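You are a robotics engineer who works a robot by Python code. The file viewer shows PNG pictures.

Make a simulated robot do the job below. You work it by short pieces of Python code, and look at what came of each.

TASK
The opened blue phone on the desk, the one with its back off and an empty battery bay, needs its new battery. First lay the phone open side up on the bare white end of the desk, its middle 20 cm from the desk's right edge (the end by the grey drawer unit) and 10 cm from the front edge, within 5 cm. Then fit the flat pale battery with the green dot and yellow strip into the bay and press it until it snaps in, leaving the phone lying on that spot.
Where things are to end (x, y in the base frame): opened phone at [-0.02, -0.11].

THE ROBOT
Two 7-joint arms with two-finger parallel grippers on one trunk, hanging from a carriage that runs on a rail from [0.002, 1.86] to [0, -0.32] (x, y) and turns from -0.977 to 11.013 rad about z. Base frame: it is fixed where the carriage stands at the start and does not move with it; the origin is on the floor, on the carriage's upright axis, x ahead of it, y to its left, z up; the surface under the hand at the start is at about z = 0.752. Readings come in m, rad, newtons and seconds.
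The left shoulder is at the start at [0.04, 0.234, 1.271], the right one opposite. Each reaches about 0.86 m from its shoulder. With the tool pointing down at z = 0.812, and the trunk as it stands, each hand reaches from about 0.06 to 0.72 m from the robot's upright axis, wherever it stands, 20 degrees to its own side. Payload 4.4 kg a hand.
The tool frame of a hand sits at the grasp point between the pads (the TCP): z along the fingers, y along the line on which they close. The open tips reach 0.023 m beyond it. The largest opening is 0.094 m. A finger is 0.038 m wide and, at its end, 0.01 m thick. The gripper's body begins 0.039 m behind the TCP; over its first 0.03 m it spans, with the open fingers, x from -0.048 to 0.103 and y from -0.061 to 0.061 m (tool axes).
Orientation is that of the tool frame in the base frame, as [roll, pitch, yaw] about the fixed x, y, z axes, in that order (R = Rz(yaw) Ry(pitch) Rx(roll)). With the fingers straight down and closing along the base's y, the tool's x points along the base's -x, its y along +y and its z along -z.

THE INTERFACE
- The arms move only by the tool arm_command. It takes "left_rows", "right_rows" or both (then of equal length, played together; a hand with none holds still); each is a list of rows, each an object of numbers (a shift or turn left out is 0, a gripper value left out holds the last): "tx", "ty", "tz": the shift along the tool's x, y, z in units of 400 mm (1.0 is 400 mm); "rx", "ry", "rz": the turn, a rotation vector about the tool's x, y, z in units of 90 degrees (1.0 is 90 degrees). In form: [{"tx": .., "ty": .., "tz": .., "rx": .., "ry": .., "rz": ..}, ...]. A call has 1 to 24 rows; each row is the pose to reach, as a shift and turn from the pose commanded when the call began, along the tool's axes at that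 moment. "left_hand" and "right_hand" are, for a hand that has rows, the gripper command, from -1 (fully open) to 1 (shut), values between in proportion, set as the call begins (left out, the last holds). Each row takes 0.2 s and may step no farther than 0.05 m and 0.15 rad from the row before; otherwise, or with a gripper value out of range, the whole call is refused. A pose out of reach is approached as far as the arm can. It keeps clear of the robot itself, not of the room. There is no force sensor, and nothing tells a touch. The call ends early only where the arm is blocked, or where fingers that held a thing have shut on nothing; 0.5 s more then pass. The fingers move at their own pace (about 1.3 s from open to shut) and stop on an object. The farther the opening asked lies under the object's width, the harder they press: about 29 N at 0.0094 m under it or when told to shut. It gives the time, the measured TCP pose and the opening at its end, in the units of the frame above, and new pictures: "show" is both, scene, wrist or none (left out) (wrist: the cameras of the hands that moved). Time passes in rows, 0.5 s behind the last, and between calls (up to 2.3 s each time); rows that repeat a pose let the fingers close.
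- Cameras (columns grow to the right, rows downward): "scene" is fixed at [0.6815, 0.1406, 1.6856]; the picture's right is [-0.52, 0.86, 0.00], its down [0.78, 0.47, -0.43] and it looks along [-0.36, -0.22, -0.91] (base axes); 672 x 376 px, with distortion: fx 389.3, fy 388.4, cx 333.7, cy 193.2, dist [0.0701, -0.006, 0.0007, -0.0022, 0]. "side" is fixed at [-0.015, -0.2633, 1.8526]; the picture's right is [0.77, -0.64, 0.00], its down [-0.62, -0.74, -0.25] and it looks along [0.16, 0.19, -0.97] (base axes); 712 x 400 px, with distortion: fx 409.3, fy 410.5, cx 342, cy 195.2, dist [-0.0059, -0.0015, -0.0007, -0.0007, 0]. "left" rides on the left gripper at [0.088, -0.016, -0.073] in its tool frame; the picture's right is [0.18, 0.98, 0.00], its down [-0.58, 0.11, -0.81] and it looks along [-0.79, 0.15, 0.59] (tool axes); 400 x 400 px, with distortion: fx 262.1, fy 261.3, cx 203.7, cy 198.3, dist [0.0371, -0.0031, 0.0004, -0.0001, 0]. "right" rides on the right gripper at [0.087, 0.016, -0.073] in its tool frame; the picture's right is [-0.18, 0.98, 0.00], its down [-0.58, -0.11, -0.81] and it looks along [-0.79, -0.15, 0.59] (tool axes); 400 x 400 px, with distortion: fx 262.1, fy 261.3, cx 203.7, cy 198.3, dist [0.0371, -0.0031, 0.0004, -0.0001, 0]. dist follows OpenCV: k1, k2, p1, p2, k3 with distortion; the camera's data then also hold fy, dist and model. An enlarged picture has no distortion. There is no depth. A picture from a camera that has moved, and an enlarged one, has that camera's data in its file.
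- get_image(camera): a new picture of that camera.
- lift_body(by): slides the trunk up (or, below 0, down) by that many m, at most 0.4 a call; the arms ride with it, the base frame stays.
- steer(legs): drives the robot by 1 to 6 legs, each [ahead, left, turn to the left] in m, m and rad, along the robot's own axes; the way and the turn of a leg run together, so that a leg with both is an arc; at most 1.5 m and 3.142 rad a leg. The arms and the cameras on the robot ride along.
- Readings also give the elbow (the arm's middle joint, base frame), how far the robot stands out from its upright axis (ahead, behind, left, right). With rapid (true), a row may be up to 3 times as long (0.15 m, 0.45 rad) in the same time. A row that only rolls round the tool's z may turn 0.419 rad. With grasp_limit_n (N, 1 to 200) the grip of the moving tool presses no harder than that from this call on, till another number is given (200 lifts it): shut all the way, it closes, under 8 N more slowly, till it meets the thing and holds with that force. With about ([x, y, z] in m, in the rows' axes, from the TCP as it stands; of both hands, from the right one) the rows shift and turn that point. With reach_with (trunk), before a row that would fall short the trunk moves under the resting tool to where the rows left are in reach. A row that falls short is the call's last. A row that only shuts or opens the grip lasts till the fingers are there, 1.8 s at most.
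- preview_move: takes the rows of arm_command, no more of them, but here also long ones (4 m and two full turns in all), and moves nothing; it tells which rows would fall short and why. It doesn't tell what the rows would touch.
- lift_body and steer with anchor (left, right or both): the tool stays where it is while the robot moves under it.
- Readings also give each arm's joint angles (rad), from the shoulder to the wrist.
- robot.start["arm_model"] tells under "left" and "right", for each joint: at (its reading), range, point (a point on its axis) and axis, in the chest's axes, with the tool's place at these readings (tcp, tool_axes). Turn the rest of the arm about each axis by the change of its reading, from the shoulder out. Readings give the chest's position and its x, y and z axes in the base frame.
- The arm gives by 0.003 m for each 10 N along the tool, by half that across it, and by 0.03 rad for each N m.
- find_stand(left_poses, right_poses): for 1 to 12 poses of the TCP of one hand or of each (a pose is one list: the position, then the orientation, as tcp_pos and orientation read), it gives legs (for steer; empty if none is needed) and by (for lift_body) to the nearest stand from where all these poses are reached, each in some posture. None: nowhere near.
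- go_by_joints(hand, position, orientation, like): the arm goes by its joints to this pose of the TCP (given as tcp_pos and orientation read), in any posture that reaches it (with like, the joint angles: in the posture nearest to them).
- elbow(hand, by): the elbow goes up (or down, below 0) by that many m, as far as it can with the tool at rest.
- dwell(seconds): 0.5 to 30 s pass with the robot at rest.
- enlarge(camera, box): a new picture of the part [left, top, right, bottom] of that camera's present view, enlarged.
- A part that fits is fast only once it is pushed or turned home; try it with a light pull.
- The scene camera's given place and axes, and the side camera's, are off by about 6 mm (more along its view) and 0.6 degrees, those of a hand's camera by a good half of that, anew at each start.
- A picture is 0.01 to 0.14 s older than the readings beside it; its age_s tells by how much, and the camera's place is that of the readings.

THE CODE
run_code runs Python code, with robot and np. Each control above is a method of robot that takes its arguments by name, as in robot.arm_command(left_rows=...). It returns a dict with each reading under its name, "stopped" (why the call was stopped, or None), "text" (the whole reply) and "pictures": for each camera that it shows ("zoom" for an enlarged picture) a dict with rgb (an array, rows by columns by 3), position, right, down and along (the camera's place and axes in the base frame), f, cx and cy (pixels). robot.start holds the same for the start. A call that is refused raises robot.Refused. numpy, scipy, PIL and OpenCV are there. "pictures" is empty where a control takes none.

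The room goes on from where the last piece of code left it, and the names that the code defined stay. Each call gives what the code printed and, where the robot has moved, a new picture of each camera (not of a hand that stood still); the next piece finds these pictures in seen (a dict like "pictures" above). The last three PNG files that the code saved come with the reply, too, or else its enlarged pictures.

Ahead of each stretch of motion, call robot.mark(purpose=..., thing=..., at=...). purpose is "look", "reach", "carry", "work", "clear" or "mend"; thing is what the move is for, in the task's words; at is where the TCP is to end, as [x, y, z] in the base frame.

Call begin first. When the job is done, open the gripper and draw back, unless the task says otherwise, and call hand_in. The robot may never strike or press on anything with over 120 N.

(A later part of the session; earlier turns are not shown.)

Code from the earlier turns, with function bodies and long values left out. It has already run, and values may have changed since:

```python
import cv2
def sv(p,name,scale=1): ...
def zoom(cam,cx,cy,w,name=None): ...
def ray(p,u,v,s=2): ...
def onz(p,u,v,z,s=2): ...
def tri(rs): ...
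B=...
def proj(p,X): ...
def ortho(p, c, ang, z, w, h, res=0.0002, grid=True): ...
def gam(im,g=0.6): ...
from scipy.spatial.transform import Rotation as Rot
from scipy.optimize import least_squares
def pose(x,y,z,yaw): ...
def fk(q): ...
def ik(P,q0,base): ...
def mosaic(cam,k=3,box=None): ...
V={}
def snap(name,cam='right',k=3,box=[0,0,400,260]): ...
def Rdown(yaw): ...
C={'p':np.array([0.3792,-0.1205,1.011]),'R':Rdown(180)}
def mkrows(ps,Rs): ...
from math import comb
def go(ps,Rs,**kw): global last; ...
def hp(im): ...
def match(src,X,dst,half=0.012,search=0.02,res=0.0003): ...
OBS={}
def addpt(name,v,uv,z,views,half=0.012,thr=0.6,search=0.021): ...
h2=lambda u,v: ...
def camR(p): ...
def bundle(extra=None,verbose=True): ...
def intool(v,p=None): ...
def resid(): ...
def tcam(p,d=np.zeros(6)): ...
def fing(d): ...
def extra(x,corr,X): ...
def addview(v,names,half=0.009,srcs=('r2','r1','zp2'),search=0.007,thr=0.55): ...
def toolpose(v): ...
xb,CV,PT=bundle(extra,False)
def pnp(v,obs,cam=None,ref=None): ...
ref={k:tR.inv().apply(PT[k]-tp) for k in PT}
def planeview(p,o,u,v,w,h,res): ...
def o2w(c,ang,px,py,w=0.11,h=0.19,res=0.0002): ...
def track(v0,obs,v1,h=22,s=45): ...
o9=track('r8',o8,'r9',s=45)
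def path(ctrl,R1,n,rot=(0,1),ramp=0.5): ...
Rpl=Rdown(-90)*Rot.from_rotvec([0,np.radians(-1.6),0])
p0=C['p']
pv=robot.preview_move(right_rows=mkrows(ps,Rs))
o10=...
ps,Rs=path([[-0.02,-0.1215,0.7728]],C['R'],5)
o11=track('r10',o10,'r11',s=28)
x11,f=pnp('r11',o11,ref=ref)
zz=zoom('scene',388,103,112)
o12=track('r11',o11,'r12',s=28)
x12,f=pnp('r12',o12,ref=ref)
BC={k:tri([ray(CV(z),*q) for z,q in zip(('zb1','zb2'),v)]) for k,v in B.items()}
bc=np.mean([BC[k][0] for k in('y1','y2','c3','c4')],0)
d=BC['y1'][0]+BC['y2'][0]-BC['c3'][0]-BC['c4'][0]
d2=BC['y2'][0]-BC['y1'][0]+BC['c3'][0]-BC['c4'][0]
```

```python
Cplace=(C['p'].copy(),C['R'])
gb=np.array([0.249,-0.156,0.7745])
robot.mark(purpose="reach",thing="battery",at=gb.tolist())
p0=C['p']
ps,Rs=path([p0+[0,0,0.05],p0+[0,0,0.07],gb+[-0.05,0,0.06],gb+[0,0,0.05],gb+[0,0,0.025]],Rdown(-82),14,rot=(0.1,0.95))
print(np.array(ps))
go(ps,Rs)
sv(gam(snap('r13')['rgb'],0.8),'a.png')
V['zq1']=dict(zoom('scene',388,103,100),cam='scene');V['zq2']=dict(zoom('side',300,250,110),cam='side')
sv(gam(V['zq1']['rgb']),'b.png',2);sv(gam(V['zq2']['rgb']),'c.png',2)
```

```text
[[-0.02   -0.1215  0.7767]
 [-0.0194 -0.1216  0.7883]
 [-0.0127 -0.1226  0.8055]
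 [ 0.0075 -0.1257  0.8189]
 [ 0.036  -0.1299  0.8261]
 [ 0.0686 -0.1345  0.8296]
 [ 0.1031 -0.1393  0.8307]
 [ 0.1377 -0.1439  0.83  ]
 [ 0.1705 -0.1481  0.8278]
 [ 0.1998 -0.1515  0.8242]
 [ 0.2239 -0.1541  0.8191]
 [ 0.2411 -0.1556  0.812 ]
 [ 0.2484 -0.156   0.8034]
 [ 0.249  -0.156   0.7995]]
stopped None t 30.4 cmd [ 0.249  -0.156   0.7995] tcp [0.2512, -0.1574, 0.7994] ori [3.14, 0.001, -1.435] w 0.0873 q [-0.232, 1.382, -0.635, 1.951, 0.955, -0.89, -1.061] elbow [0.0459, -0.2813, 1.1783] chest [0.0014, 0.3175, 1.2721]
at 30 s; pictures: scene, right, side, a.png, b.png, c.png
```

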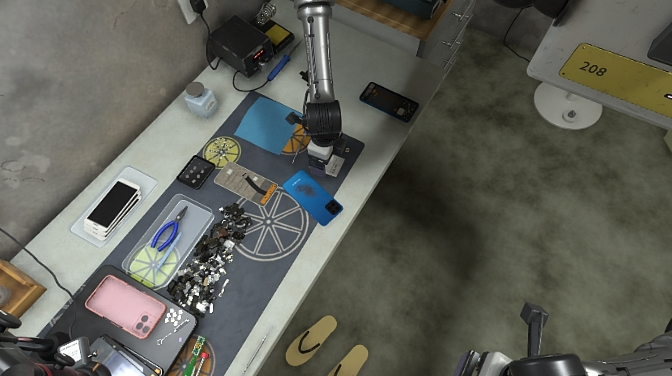

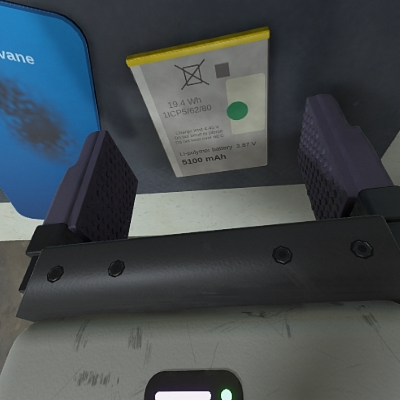

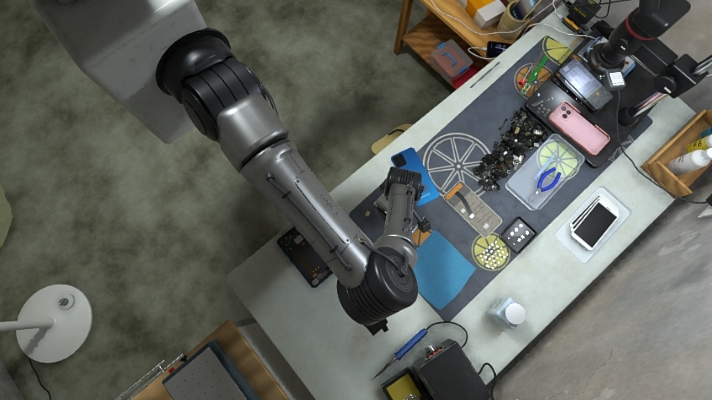

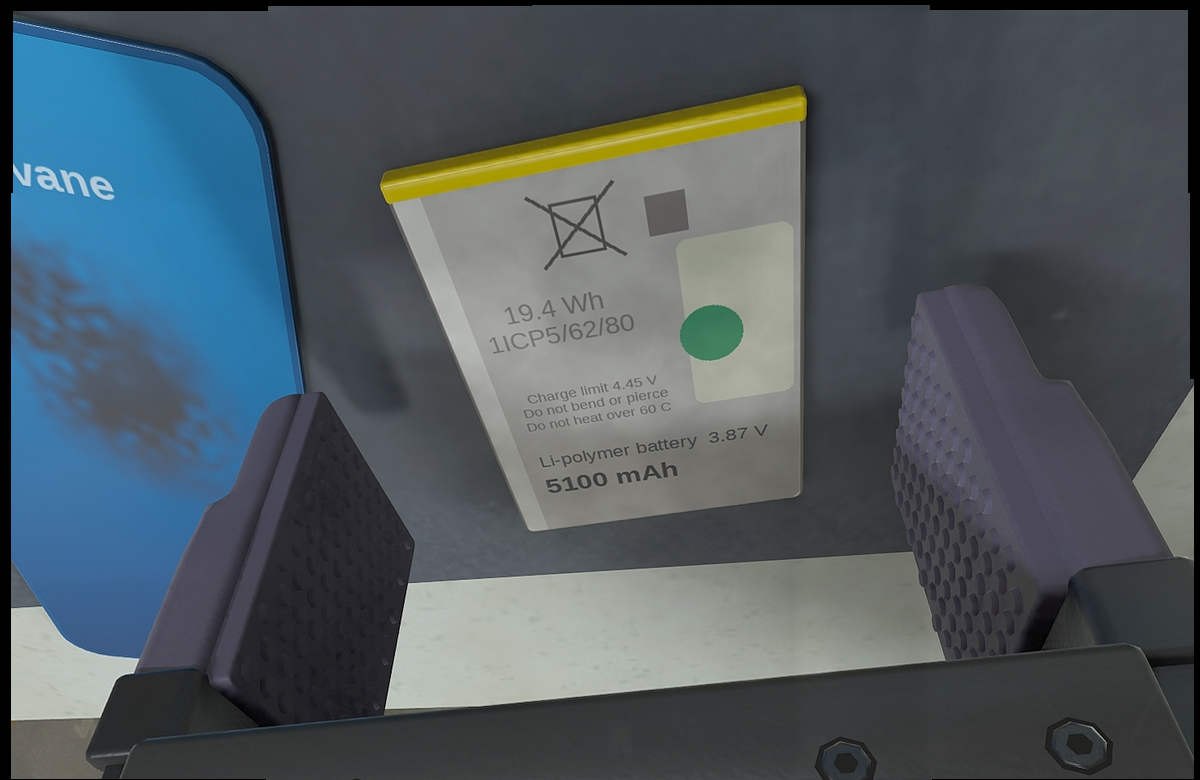

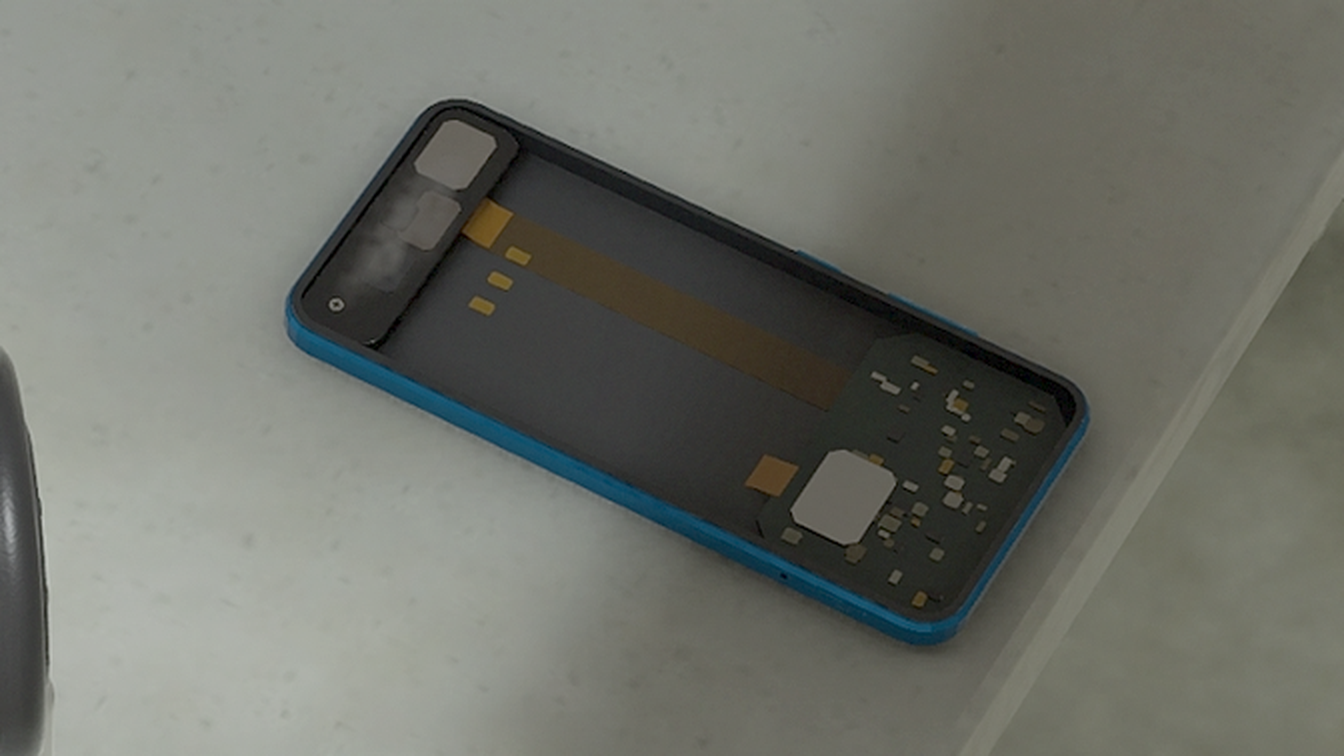

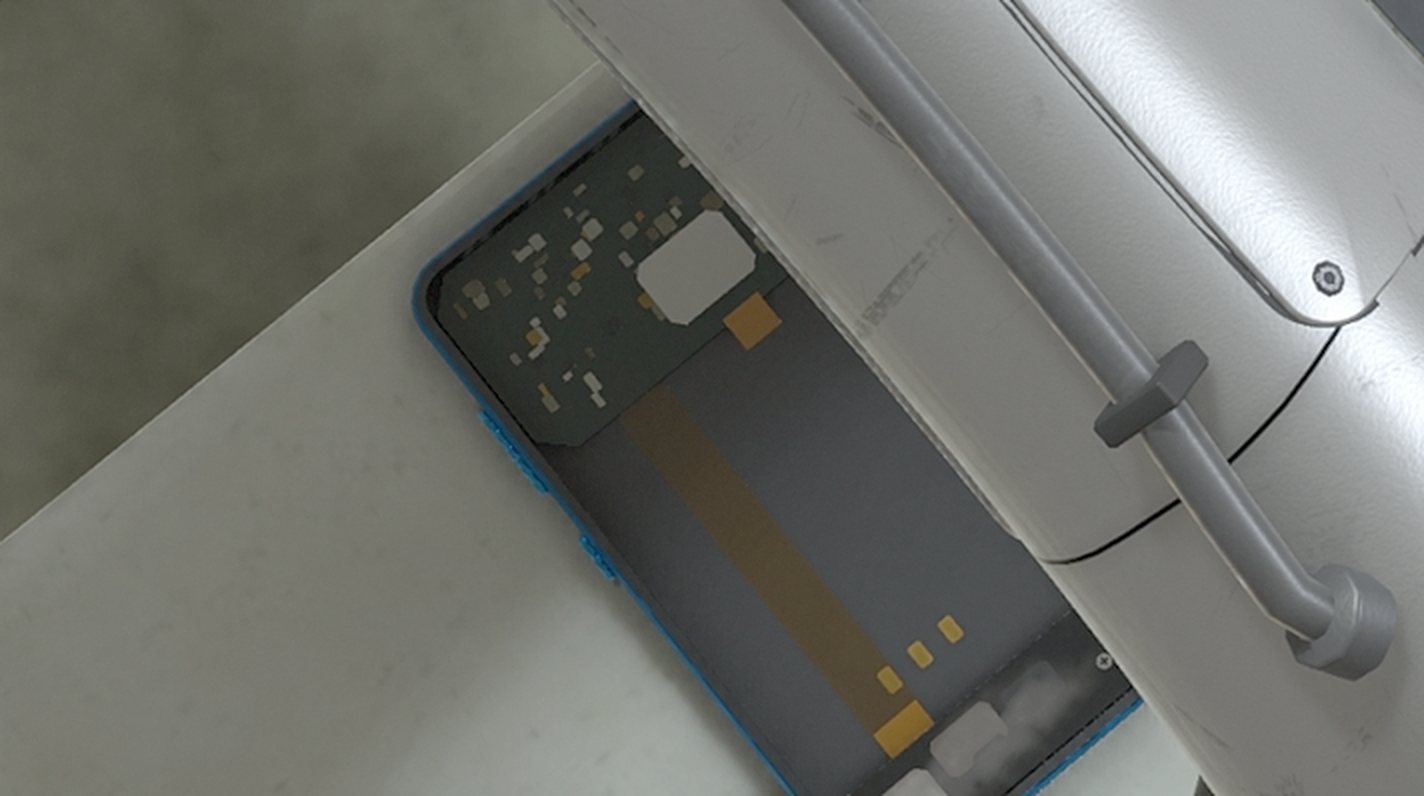

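```python
OBS['b_dot']['r13']=np.array([711.7,332.5])
OBS['b_x']={'r13':np.array([577.,227]),'zb1':h2(537,347.5),'zb2':h2(830.5,488)}
OBS['b_sq']={'r13':np.array([666.5,213]),'zb1':h2(567,294),'zb2':h2(783,538)}
addpt('b_5100','r13',(580,481),0.7545,['zb1','zb2'],0.009)
addpt('b_387','r13',(738,434),0.7545,['zb1','zb2'],0.006)
addpt('ald','r13',(80,183),0.7525,['zb1','zb2'],0.006)
OBS['q_gold']={'zq1':h2(500,281),'zq2':h2(920,654),'r12':np.array(o12['p_gold'])}
OBS['q_g3']={'zq1':h2(482,306),'zq2':h2(950.5,629),'r12':np.array(o12['p_g3'])}
OBS['q_screw']={'zq1':h2(336,304),'zq2':h2(1104,661),'r12':np.array(o12['p_screw'])}
OBS['q_osq']={'zq1':h2(772,475.5),'zq2':h2(752.5,321),'r12':np.array(o12['p_osq'])}
OBS['q_shield']={'zq1':h2(843,496.5),'zq2':h2(696,267),'r12':np.array(o12['p_shield'])}
xb_old=xb.copy()
xb,CV,PT=bundle(extra,False);resid()
tp,tR=toolpose('r13');print(tp,tR.as_euler('xyz'))
for k in PT:
    if k[:2] in('b_','q_'): print(k,PT[k],tR.inv().apply(PT[k]-tp))
zb=np.mean([tR.inv().apply(PT[k]-tp)[2] for k in PT if k[:2]=='b_'])
t=tcam(V['r13'],xb[18:24])
cs=np.array([onz(t,*q,zb,1) for q in((383,187),(806,97),(803,496),(529,533),(392,204),(805,121))]);print(cs,cs[:4].mean(0))
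```

```text
b_5100 [ 0.2609 -0.1284  0.7545]  zb1:0.95(-12,8) zb2:0.97(3,1)
b_387 [ 0.2294 -0.1397  0.7545]  zb1:0.92(-13,8) zb2:0.92(2,0)
ald [ 0.3294 -0.1915  0.7525]  zb1:0.69(-10,5) zb2:0.70(5,-1)
cost 48.76836918970273 149 mat z 0.7504304916576673 0.0007937762457667737
scene [ 0.0006  0.0032  0.0124 -0.0031 -0.0117 -0.005 ] [0.0016 0.0021 0.0014 0.0019 0.0016 0.0014]
side [ 0.0038 -0.0024  0.0028 -0.0019 -0.005   0.0051] [0.002  0.0017 0.0016 0.0014 0.0018 0.0011]
left [ 0.0005 -0.0007  0.0016 -0.0001  0.0018 -0.0005] [0.0012 0.0013 0.0013 0.0029 0.0025 0.0025]
right [-0.0025  0.0009 -0.0015 -0.0019  0.0008  0.0062] [0.0003 0.0004 0.0007 0.0016 0.0018 0.0013]
l0 [-0.      0.0001 -0.0001  0.0001 -0.      0.0002] 
r0 [-0.0006 -0.0004 -0.0003 -0.0004  0.0005 -0.0004] 
r1 [ 0.0005  0.0003 -0.0005  0.0012 -0.0011 -0.0006] 
r12 [ 0.0003 -0.0003 -0.      0.     -0.      0.0001] 
r13 [-0.001  -0.      0.0003  0.      0.0001  0.0001] 
r2 [ 0.0006  0.0004  0.0011 -0.     -0.0004  0.0002] 
r3 [ 0.0004 -0.0005 -0.0005 -0.0004  0.0002  0.0003] 
r5 [-0.0004  0.0004  0.0003  0.0001  0.0001 -0.    ] 
[ 0.2521 -0.1564  0.7973] [ 3.1398  0.0017 -1.4349]
b_dot [ 0.2364 -0.1614  0.7542] [0.0029 0.0161 0.0431]
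b_x [ 0.2581 -0.1818  0.7544] [ 0.026  -0.0026  0.0428]
b_sq [ 0.2444 -0.1833  0.7544] [0.0256 0.0112 0.0429]
b_5100 [ 0.2622 -0.1267  0.7545] [-0.028  -0.0141  0.0428]
b_387 [ 0.23   -0.138   0.7545] [-0.0212  0.0194  0.0429]
q_gold [-0.0179 -0.1549  0.7503] [-0.038   0.2673  0.0475]
q_g3 [-0.0099 -0.155   0.7504] [-0.0368  0.2593  0.0474]
q_screw [ 0.01   -0.1807  0.7555] [-0.0087  0.2431  0.0422]
q_osq [-0.0016 -0.0795  0.7515] [-0.1105  0.2408  0.0464]
q_shield [-0.0034 -0.0635  0.7529] [-0.1266  0.2405  0.045 ]
[[ 0.0373 -0.0294  0.0429]
 [ 0.0378  0.0318  0.0429]
 [-0.0417  0.032   0.0429]
 [-0.0421 -0.0292  0.0429]
 [ 0.0347 -0.0291  0.0429]
 [ 0.0348  0.0317  0.0429]] [-0.0022  0.0013  0.0429]
at 30 s; pictures: none, as the robot has not moved
```

```python
g=C['p']+C['R'].apply([-0.0021,0.0011,0]);g[2]=0.7748
robot.mark(purpose="reach",thing="battery",at=g.tolist())
ps,Rs=path([g+[0,0,0.012],g],Rdown(-81.8),6)
go(ps,Rs,right_hand=-0.55)
go([g]*4,[C['R']]*4,right_hand=1)
snap('r14')
refb={k:tR.inv().apply(PT[k]-tp)-np.array([-0.0021,0.0013,zb]) for k in PT if k[:2]=='b_'}
for k in refb: refb[k]=onz(t,*OBS[k]['r13'],zb,1)-np.array([-0.0021,0.0013,zb])
def inframe(t,x):
    R=Rot.from_rotvec(x[3:]).inv();return dict(t,position=R.apply(t['position']-x[:3]),right=R.apply(t['right']),down=R.apply(t['down']),along=R.apply(t['along']))
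Bsrc=inframe(t,np.array([-0.0021,0.0013,zb,0,0,0]))
def fitobj(cam,src,refp,x0,half=0.0075,search=0.006,it=3,thr=0.5):
    x=np.array(x0,float)
    for _ in range(it):
        d=inframe(cam,x);ob={}
        for k,X in refp.items():
            q,m=match(src,X,d,half,search,0.00015)
            if m>thr: ob[k]=q
        X=np.array([refp[k] for k in ob]);uv=np.array(list(ob.values()))
        s=least_squares(lambda x:(proj(cam,Rot.from_rotvec(x[3:]).apply(X)+x[:3])-uv).ravel(),x,x_scale=1e-3,loss='soft_l1');x=s.x;search=0.003
    print('fit',x,len(ob),'res',np.abs(s.fun).max().round(2));return x
TC=lambda v:tcam(V[v],xb[18:24])
xb14=fitobj(TC('r14'),Bsrc,refb,[0,0,0.019,0,0,0])
sv(gam(V['r14']['rgb'],0.8),'a.png')
```

```text
stopped None t 31.8 cmd [ 0.2476 -0.1541  0.7748] tcp [0.2498, -0.1555, 0.7744] ori [3.139, -0.001, -1.429] w 0.0731 q [-0.222, 1.318, -0.653, 1.897, 0.918, -0.888, -1.087] elbow [0.0385, -0.2772, 1.1572] chest [0.0014, 0.3174, 1.2721]
stopped None t 33.4 cmd [ 0.2476 -0.1541  0.7748] tcp [0.2484, -0.1558, 0.7752] ori [3.139, -0.001, -1.429] w 0.061 q [-0.225, 1.321, -0.653, 1.899, 0.918, -0.885, -1.087] elbow [0.0404, -0.276, 1.1586] chest [0.0015, 0.3173, 1.272]
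Traceback (most recent call last):
  File "code31", line 24, in <module>
    xb14=fitobj(TC('r14'),Bsrc,refb,[0,0,0.019,0,0,0])
  File "code31", line 21, in fitobj
    s=least_squares(lambda x:(proj(cam,Rot.from_rotvec(x[3:]).apply(X)+x[:3])-uv).ravel(),x,x_scale=1e-3,loss='soft_l1');x=s.x;search=0.003
  File "code31", line 21, in <lambda>
    s=least_squares(lambda x:(proj(cam,Rot.from_rotvec(x[3:]).apply(X)+x[:3])-uv).ravel(),x,x_scale=1e-3,loss='soft_l1');x=s.x;search=0.003
                                       ~~~~~~~~~~~~~~~~~~~~~~~~~~~~^^^
ValueError: Expected input of shape (3,) or (P, 3), got (0,).
at 33 s; pictures: scene, right, side, 307_zoom.png, 308_zoom.png, 309_zoom.png
```

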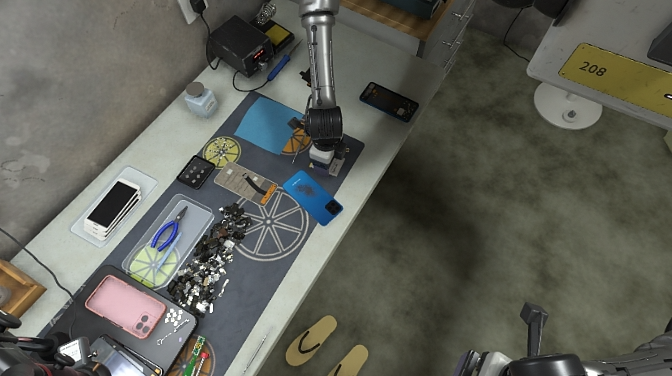

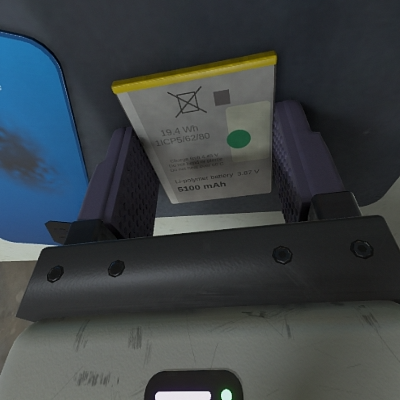

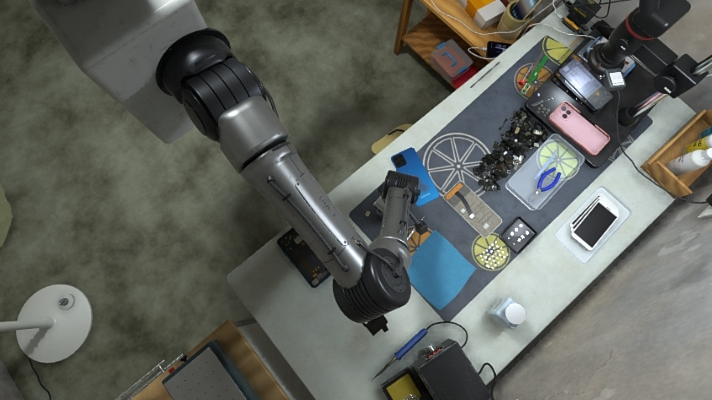

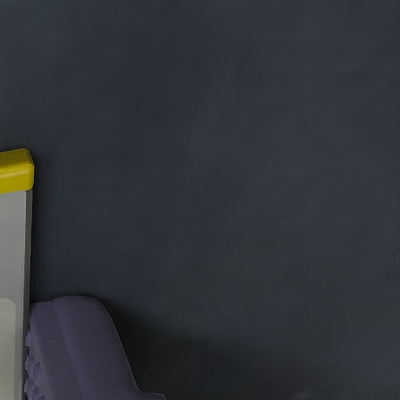

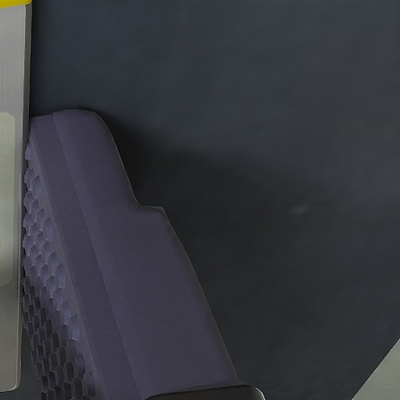

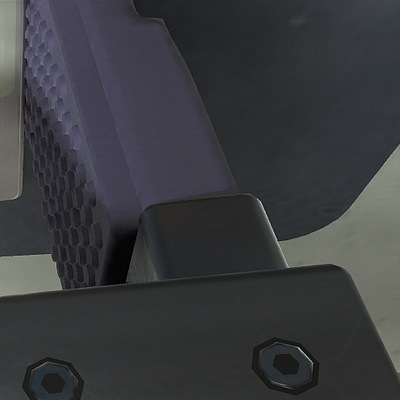

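```python
def match(src,X,dst,half=0.012,search=0.02,res=0.0003):
    a=hp(ortho(src,X,0,X[2],2*half+40*res,2*half+40*res,res))[20:-20,20:-20]; bo=ortho(dst,X,0,X[2],2*(half+search),2*(half+search),res); b=hp(bo)
    r=cv2.matchTemplate(b,a,cv2.TM_CCOEFF_NORMED); r=np.nan_to_num(r); _,m,_,(i,j)=cv2.minMaxLoc(r)
    if i in(0,r.shape[1]-1) or j in (0,r.shape[0]-1): return None,0
    di=0.5*(r[j,i-1]-r[j,i+1])/(r[j,i-1]-2*m+r[j,i+1]-1e-9); dj=0.5*(r[j-1,i]-r[j+1,i])/(r[j-1,i]-2*m+r[j+1,i]-1e-9)
    Y=np.array([X[0]+(i+di+a.shape[1]/2-b.shape[1]/2)*res,X[1]-(j+dj+a.shape[0]/2-b.shape[0]/2)*res,X[2]])
    q=proj(dst,Y);H,W=dst['rgb'].shape[:2]
    if not(20<q[0]<W-20 and 20<q[1]<H-20): return None,0
    return q,m
xb14=fitobj(TC('r14'),Bsrc,refb,[0,0,0.019,0,0,0])
robot.mark(purpose="carry",thing="battery",at=[-0.02,-0.122,0.781])
ps,Rs=path([C['p']+[0,0,0.011]],C['R'],5)
go(ps,Rs)
sv(gam(snap('r15')['rgb'],0.8),'a.png')
xb15=fitobj(TC('r15'),Bsrc,refb,xb14)
```

```text
fit [-0.0005  0.0002  0.0196 -0.0012  0.0008  0.0015] 5 res 0.01
stopped None t 34.8 cmd [ 0.2476 -0.1541  0.7858] tcp [0.2501, -0.1544, 0.7859] ori [3.139, -0.001, -1.429] w 0.061 q [-0.229, 1.346, -0.648, 1.929, 0.927, -0.89, -1.068] elbow [0.0412, -0.2789, 1.166] chest [0.0014, 0.3176, 1.272]
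fit [-0.0005  0.0002  0.0196 -0.0011  0.0008  0.0016] 5 res 0.02
at 35 s; pictures: scene, right, side, a.png
```

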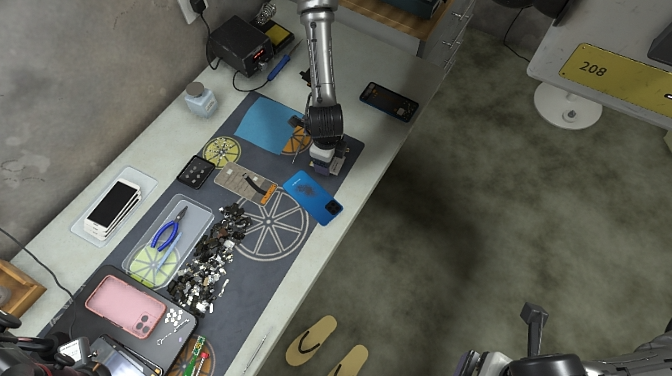

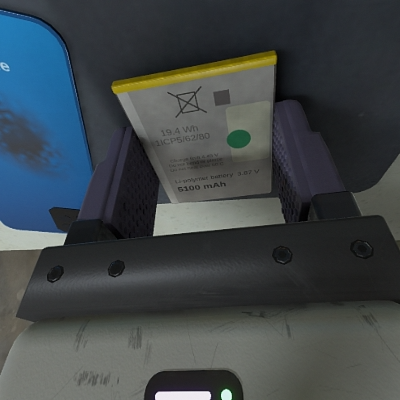

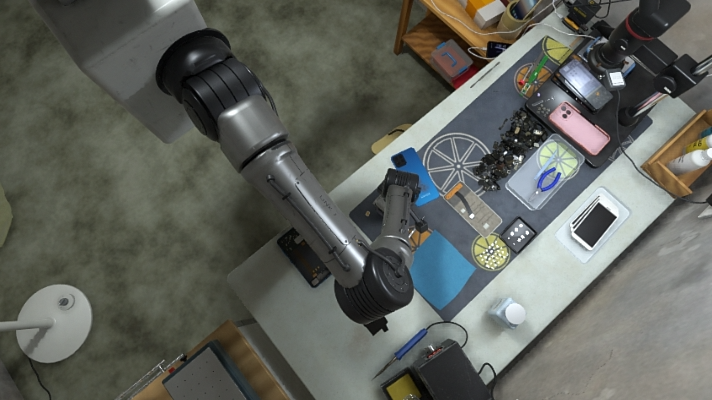

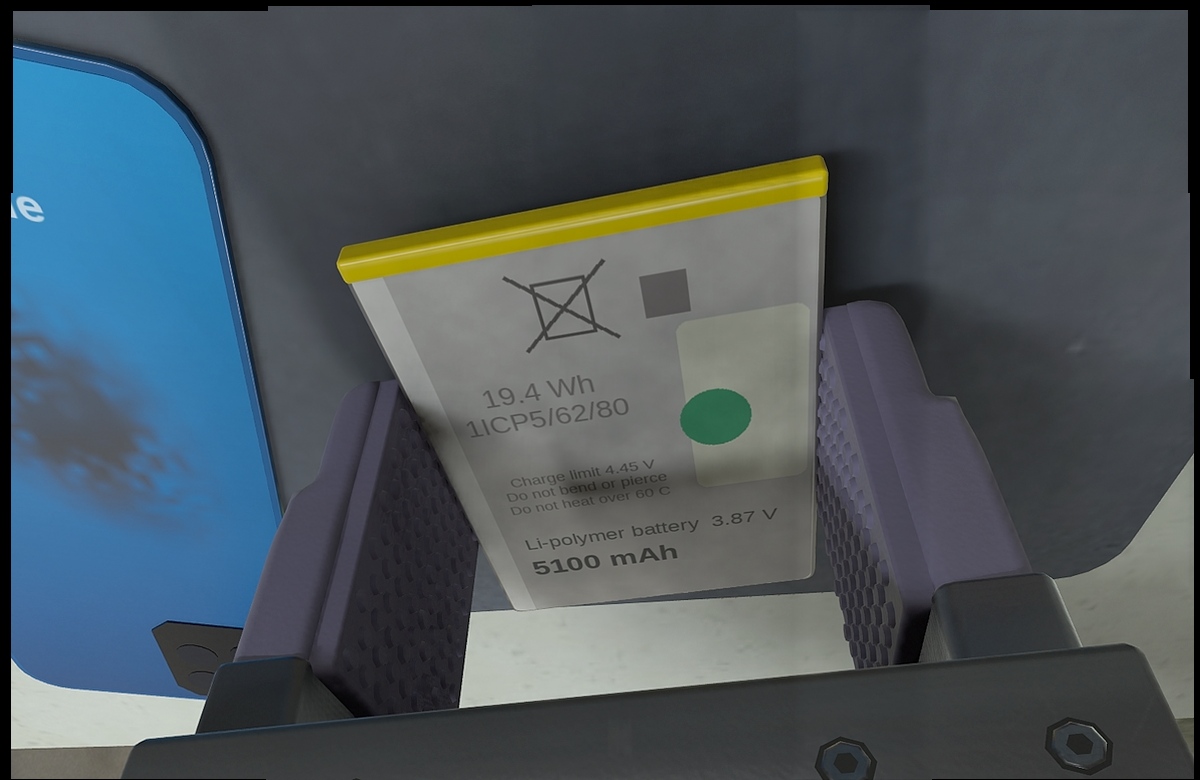

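```python
c=(-0.018,-0.11)
ims=[gam(ortho(CV(v),c,0,z,0.10,0.18,0.0002),0.5) for v,z in(('r12',0.7503),('r12',0.7555),('zq2',0.753))]
sv(np.hstack(ims),'a.png')
print(toolpose('r12')[0],toolpose('r12')[1].as_euler('xyz'))
p=CV('r12')
print('ribbon',[onz(p,*q,0.7502,1) for q in((613,198),(706,181),(684,588),(743,582))])
print('board edge',[onz(p,*q,0.7502,1) for q in((530,608),(790,577))],'tab',[onz(p,*q,0.7508,1) for q in((553,587),(597,583))])
print('module edge',[onz(p,*q,0.7553,1) for q in((330,214),(605,160),(703,141),(810,119))])
```

```text
[-0.0187 -0.1217  0.7726] [-3.1413  0.033  -1.5733]
ribbon [array([-0.0243, -0.1612,  0.7502]), array([-0.0356, -0.1611,  0.7502]), array([-0.0234, -0.0767,  0.7502]), array([-0.0356, -0.0764,  0.7502])]
board edge [array([ 0.0101, -0.076 ,  0.7502]), array([-0.0452, -0.0762,  0.7502])] tab [array([ 0.003 , -0.0835,  0.7508]), array([-0.0061, -0.083 ,  0.7508])]
module edge [array([ 0.0079, -0.1685,  0.7553]), array([-0.0247, -0.1683,  0.7553]), array([-0.0356, -0.1682,  0.7553]), array([-0.0469, -0.1683,  0.7553])]
at 35 s; pictures: a.png
```

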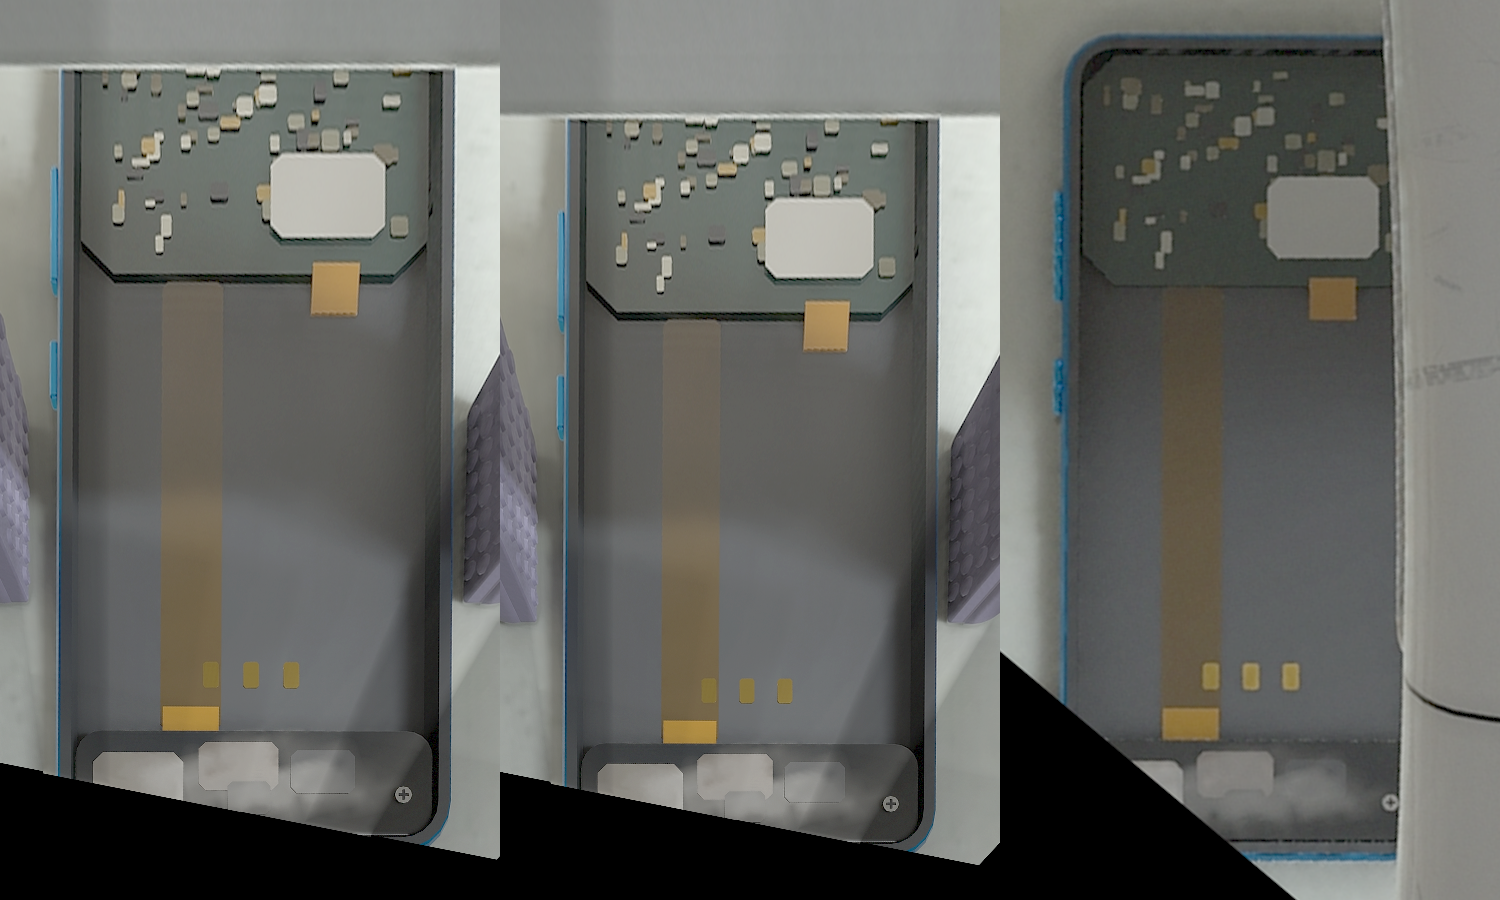

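```python
gp=np.array([-0.0188,-0.1225,0.781])
robot.mark(purpose="carry",thing="battery",at=gp.tolist())
p0=C['p']
ps,Rs=path([p0+[-0.01,0,0.03],gp+[0.01,0,0.04],gp+[0,0,0.007]],Rdown(-90),17,rot=(0.05,0.9),ramp=0.45)
print(np.array(ps)[::2])
go(ps,Rs)
sv(gam(snap('r16')['rgb'],0.7),'a.png')
xb16=fitobj(TC('r16'),Bsrc,refb,xb15)
zz=zoom('scene',388,103,100);sv(gam(zz['rgb'],0.6),'b.png',2)
```

```text
[[ 0.2464 -0.154   0.788 ]
 [ 0.2299 -0.1523  0.7972]
 [ 0.1955 -0.1482  0.8047]
 [ 0.1505 -0.1427  0.8092]
 [ 0.1023 -0.1368  0.8106]
 [ 0.0547 -0.131   0.8089]
 [ 0.014  -0.126   0.8038]
 [-0.0123 -0.1231  0.7951]
 [-0.0188 -0.1225  0.788 ]]
stopped None t 38.6 cmd [-0.0188 -0.1225  0.788 ] tcp [-0.0178, -0.1226, 0.786] ori [3.141, -0.001, -1.573] w 0.061 q [-0.665, 1.522, -1.066, 2.157, -0.276, -0.642, 0.197] elbow [0.0251, -0.2916, 1.2248] chest [0.0014, 0.3176, 1.272]
fit [-0.0004  0.0002  0.0197 -0.0009  0.0012  0.0017] 5 res 0.02
at 39 s; pictures: scene, right, side, a.png, b.png
```

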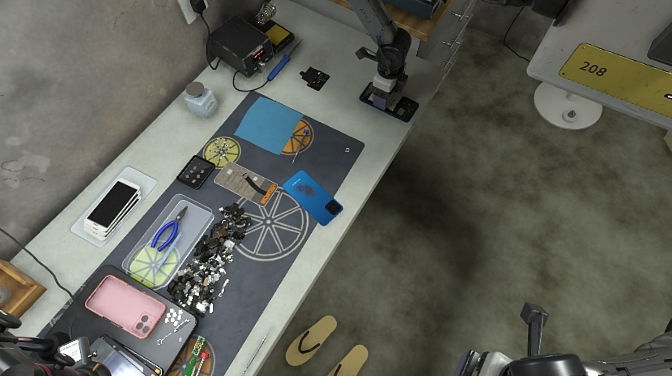

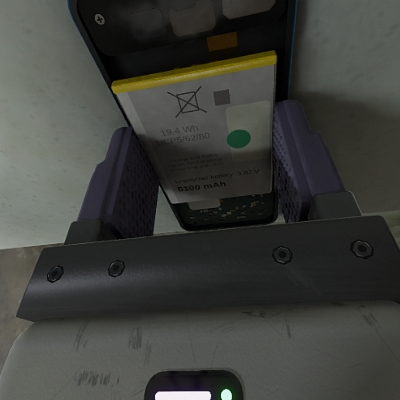

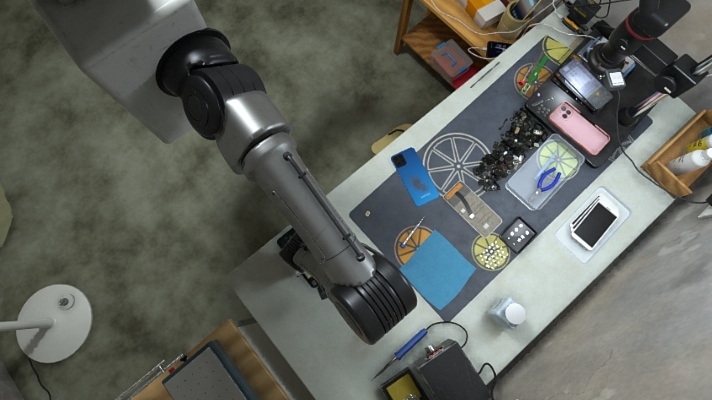

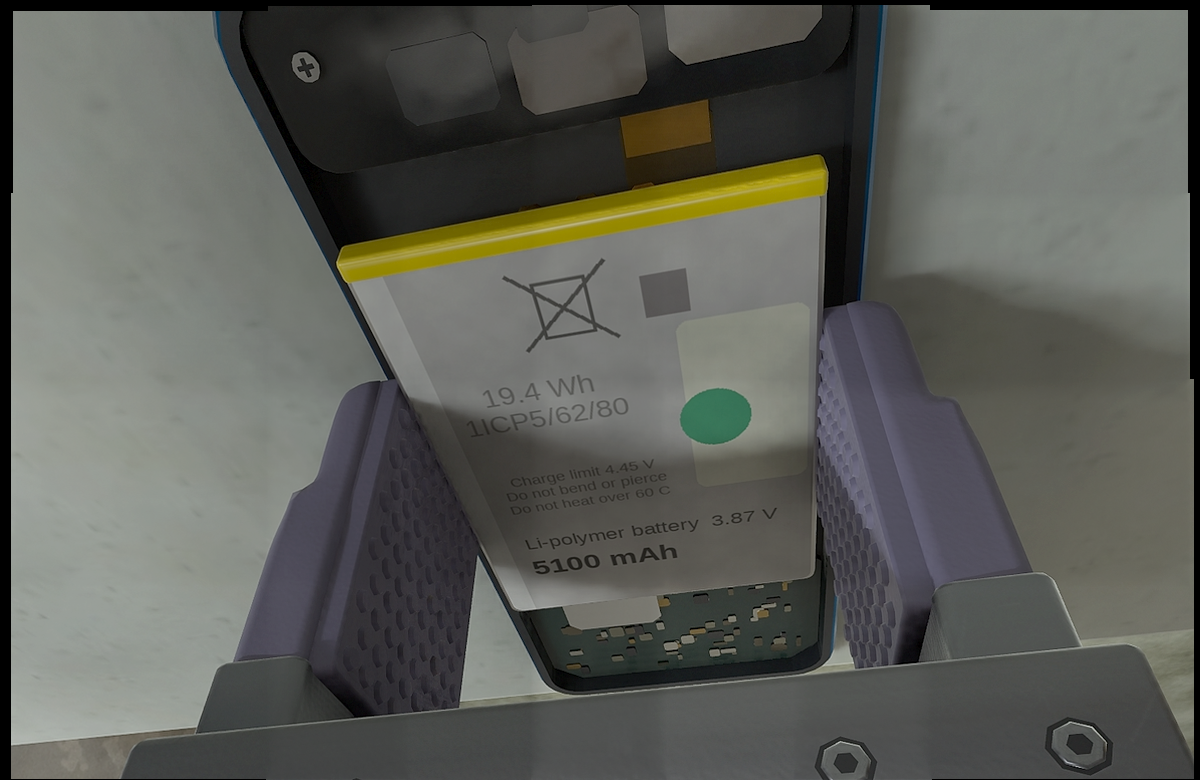

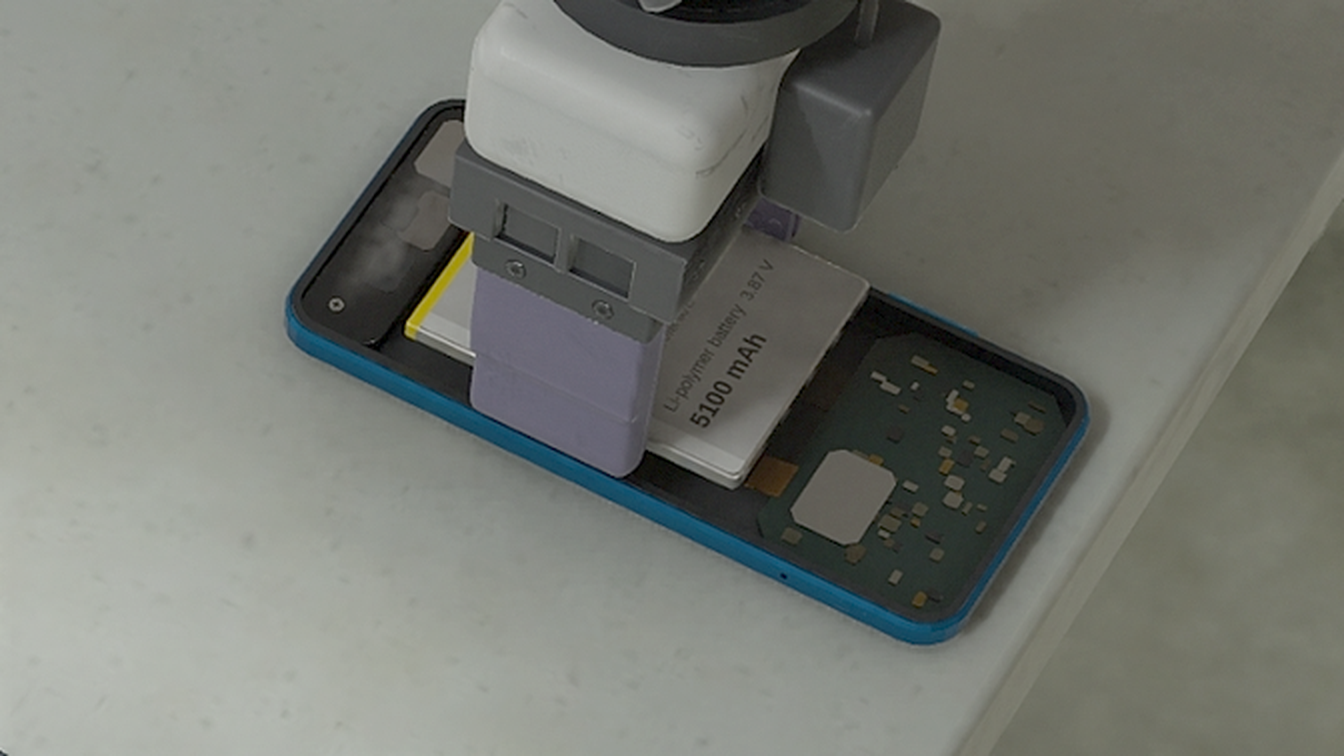

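```python
Rph=Rdown(-90.15);xph=np.r_[[-0.0177,-0.1222,0.7503],Rph.as_rotvec()]
Psrc=inframe(CV('r12'),xph)
refp={'screw':onz(Psrc,*o12['p_screw'],-0.0052,1),'tabL':onz(Psrc,613,198,-0.001,1),'c1':onz(Psrc,512,156,-0.0055,1),'c2':onz(Psrc,630,128,-0.0055,1),'c3':onz(Psrc,678,102,-0.0055,1),'c4':onz(Psrc,812,72,-0.0055,1),
      'b1':onz(Psrc,757,650,-0.002,1),'b2':onz(Psrc,680,668,-0.002,1),'b3':onz(Psrc,580,664,-0.0024,1)}
del refp['tabL']
xp16=fitobj(TC('r16'),Psrc,refp,[0,0,0.036,0,0,0],half=0.0045,search=0.0045,thr=0.45)
def rel(xp,xbat):
    R=Rot.from_rotvec(xp[3:]).inv();return np.r_[R.apply(xbat[:3]-xp[:3]),(R*Rot.from_rotvec(xbat[3:])).as_rotvec()]
print('battery top in bay frame',rel(xp16,xb16))
sv(np.hstack([gam(ortho(p,(0,0),np.pi/2,-0.0053,0.1,0.2),0.5) for p in(Psrc,inframe(TC('r16'),xp16))]),'a.png')
```

```text
fit [-0.0007  0.0004  0.0348 -0.0083  0.0043  0.0011] 8 res 8.71
battery top in bay frame [ 0.0004 -0.0001 -0.0151  0.0073 -0.0031  0.0006]
at 39 s; pictures: a.png
```

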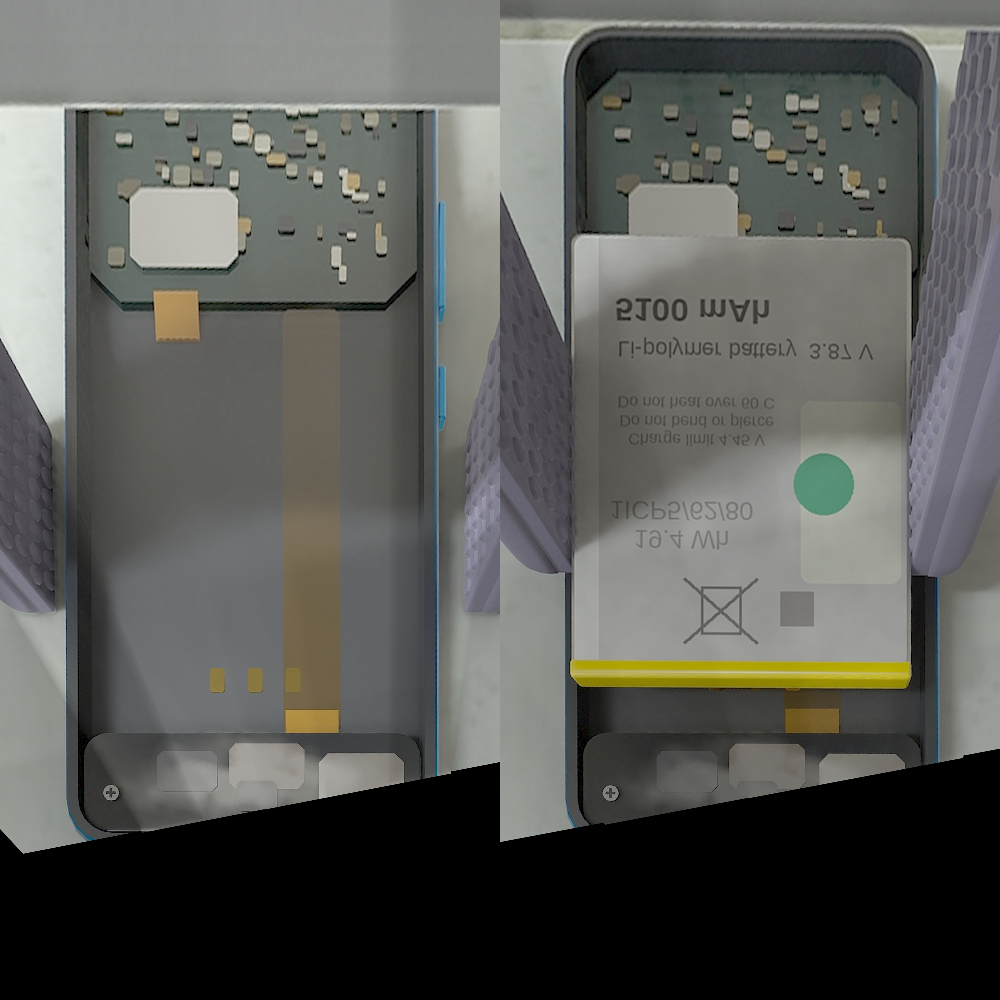

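```python
del refp['b1']
xp16=fitobj(TC('r16'),Psrc,refp,xp16,half=0.0045,search=0.003,thr=0.45);print(rel(xp16,xb16))
ps,Rs=path([[-0.0189,-0.1222,0.7823]],C['R'],4)
go(ps,Rs)
sv(gam(snap('r17')['rgb'],0.7),'a.png')
xb17=fitobj(TC('r17'),Bsrc,refb,xb16)
xp17=fitobj(TC('r17'),Psrc,refp,xp16-[0,0,0.0057,0,0,0],half=0.0045,search=0.003,thr=0.45);print(rel(xp17,xb17))
zz=zoom('scene',388,103,100);sv(gam(zz['rgb'],0.6),'b.png',2)
```

```text
fit [-0.0007  0.0004  0.0348 -0.0095  0.0039  0.0013] 7 res 8.56
[ 0.0004 -0.0001 -0.0151  0.0085 -0.0027  0.0004]
stopped None t 39.7 cmd [-0.0189 -0.1222  0.7823] tcp [-0.0178, -0.1237, 0.7811] ori [3.141, -0.001, -1.571] w 0.061 q [-0.66, 1.508, -1.065, 2.145, -0.267, -0.641, 0.185] elbow [0.022, -0.2911, 1.2233] chest [0.0014, 0.3176, 1.272]
fit [-0.0004  0.0002  0.0197 -0.0009  0.0013  0.0017] 5 res 0.03
fit [-0.0003  0.0002  0.0301 -0.0091  0.0044  0.0023] 7 res 1.32
[-0.0001  0.0002 -0.0105  0.0082 -0.0032 -0.0005]
at 40 s; pictures: scene, right, side, a.png, b.png
```

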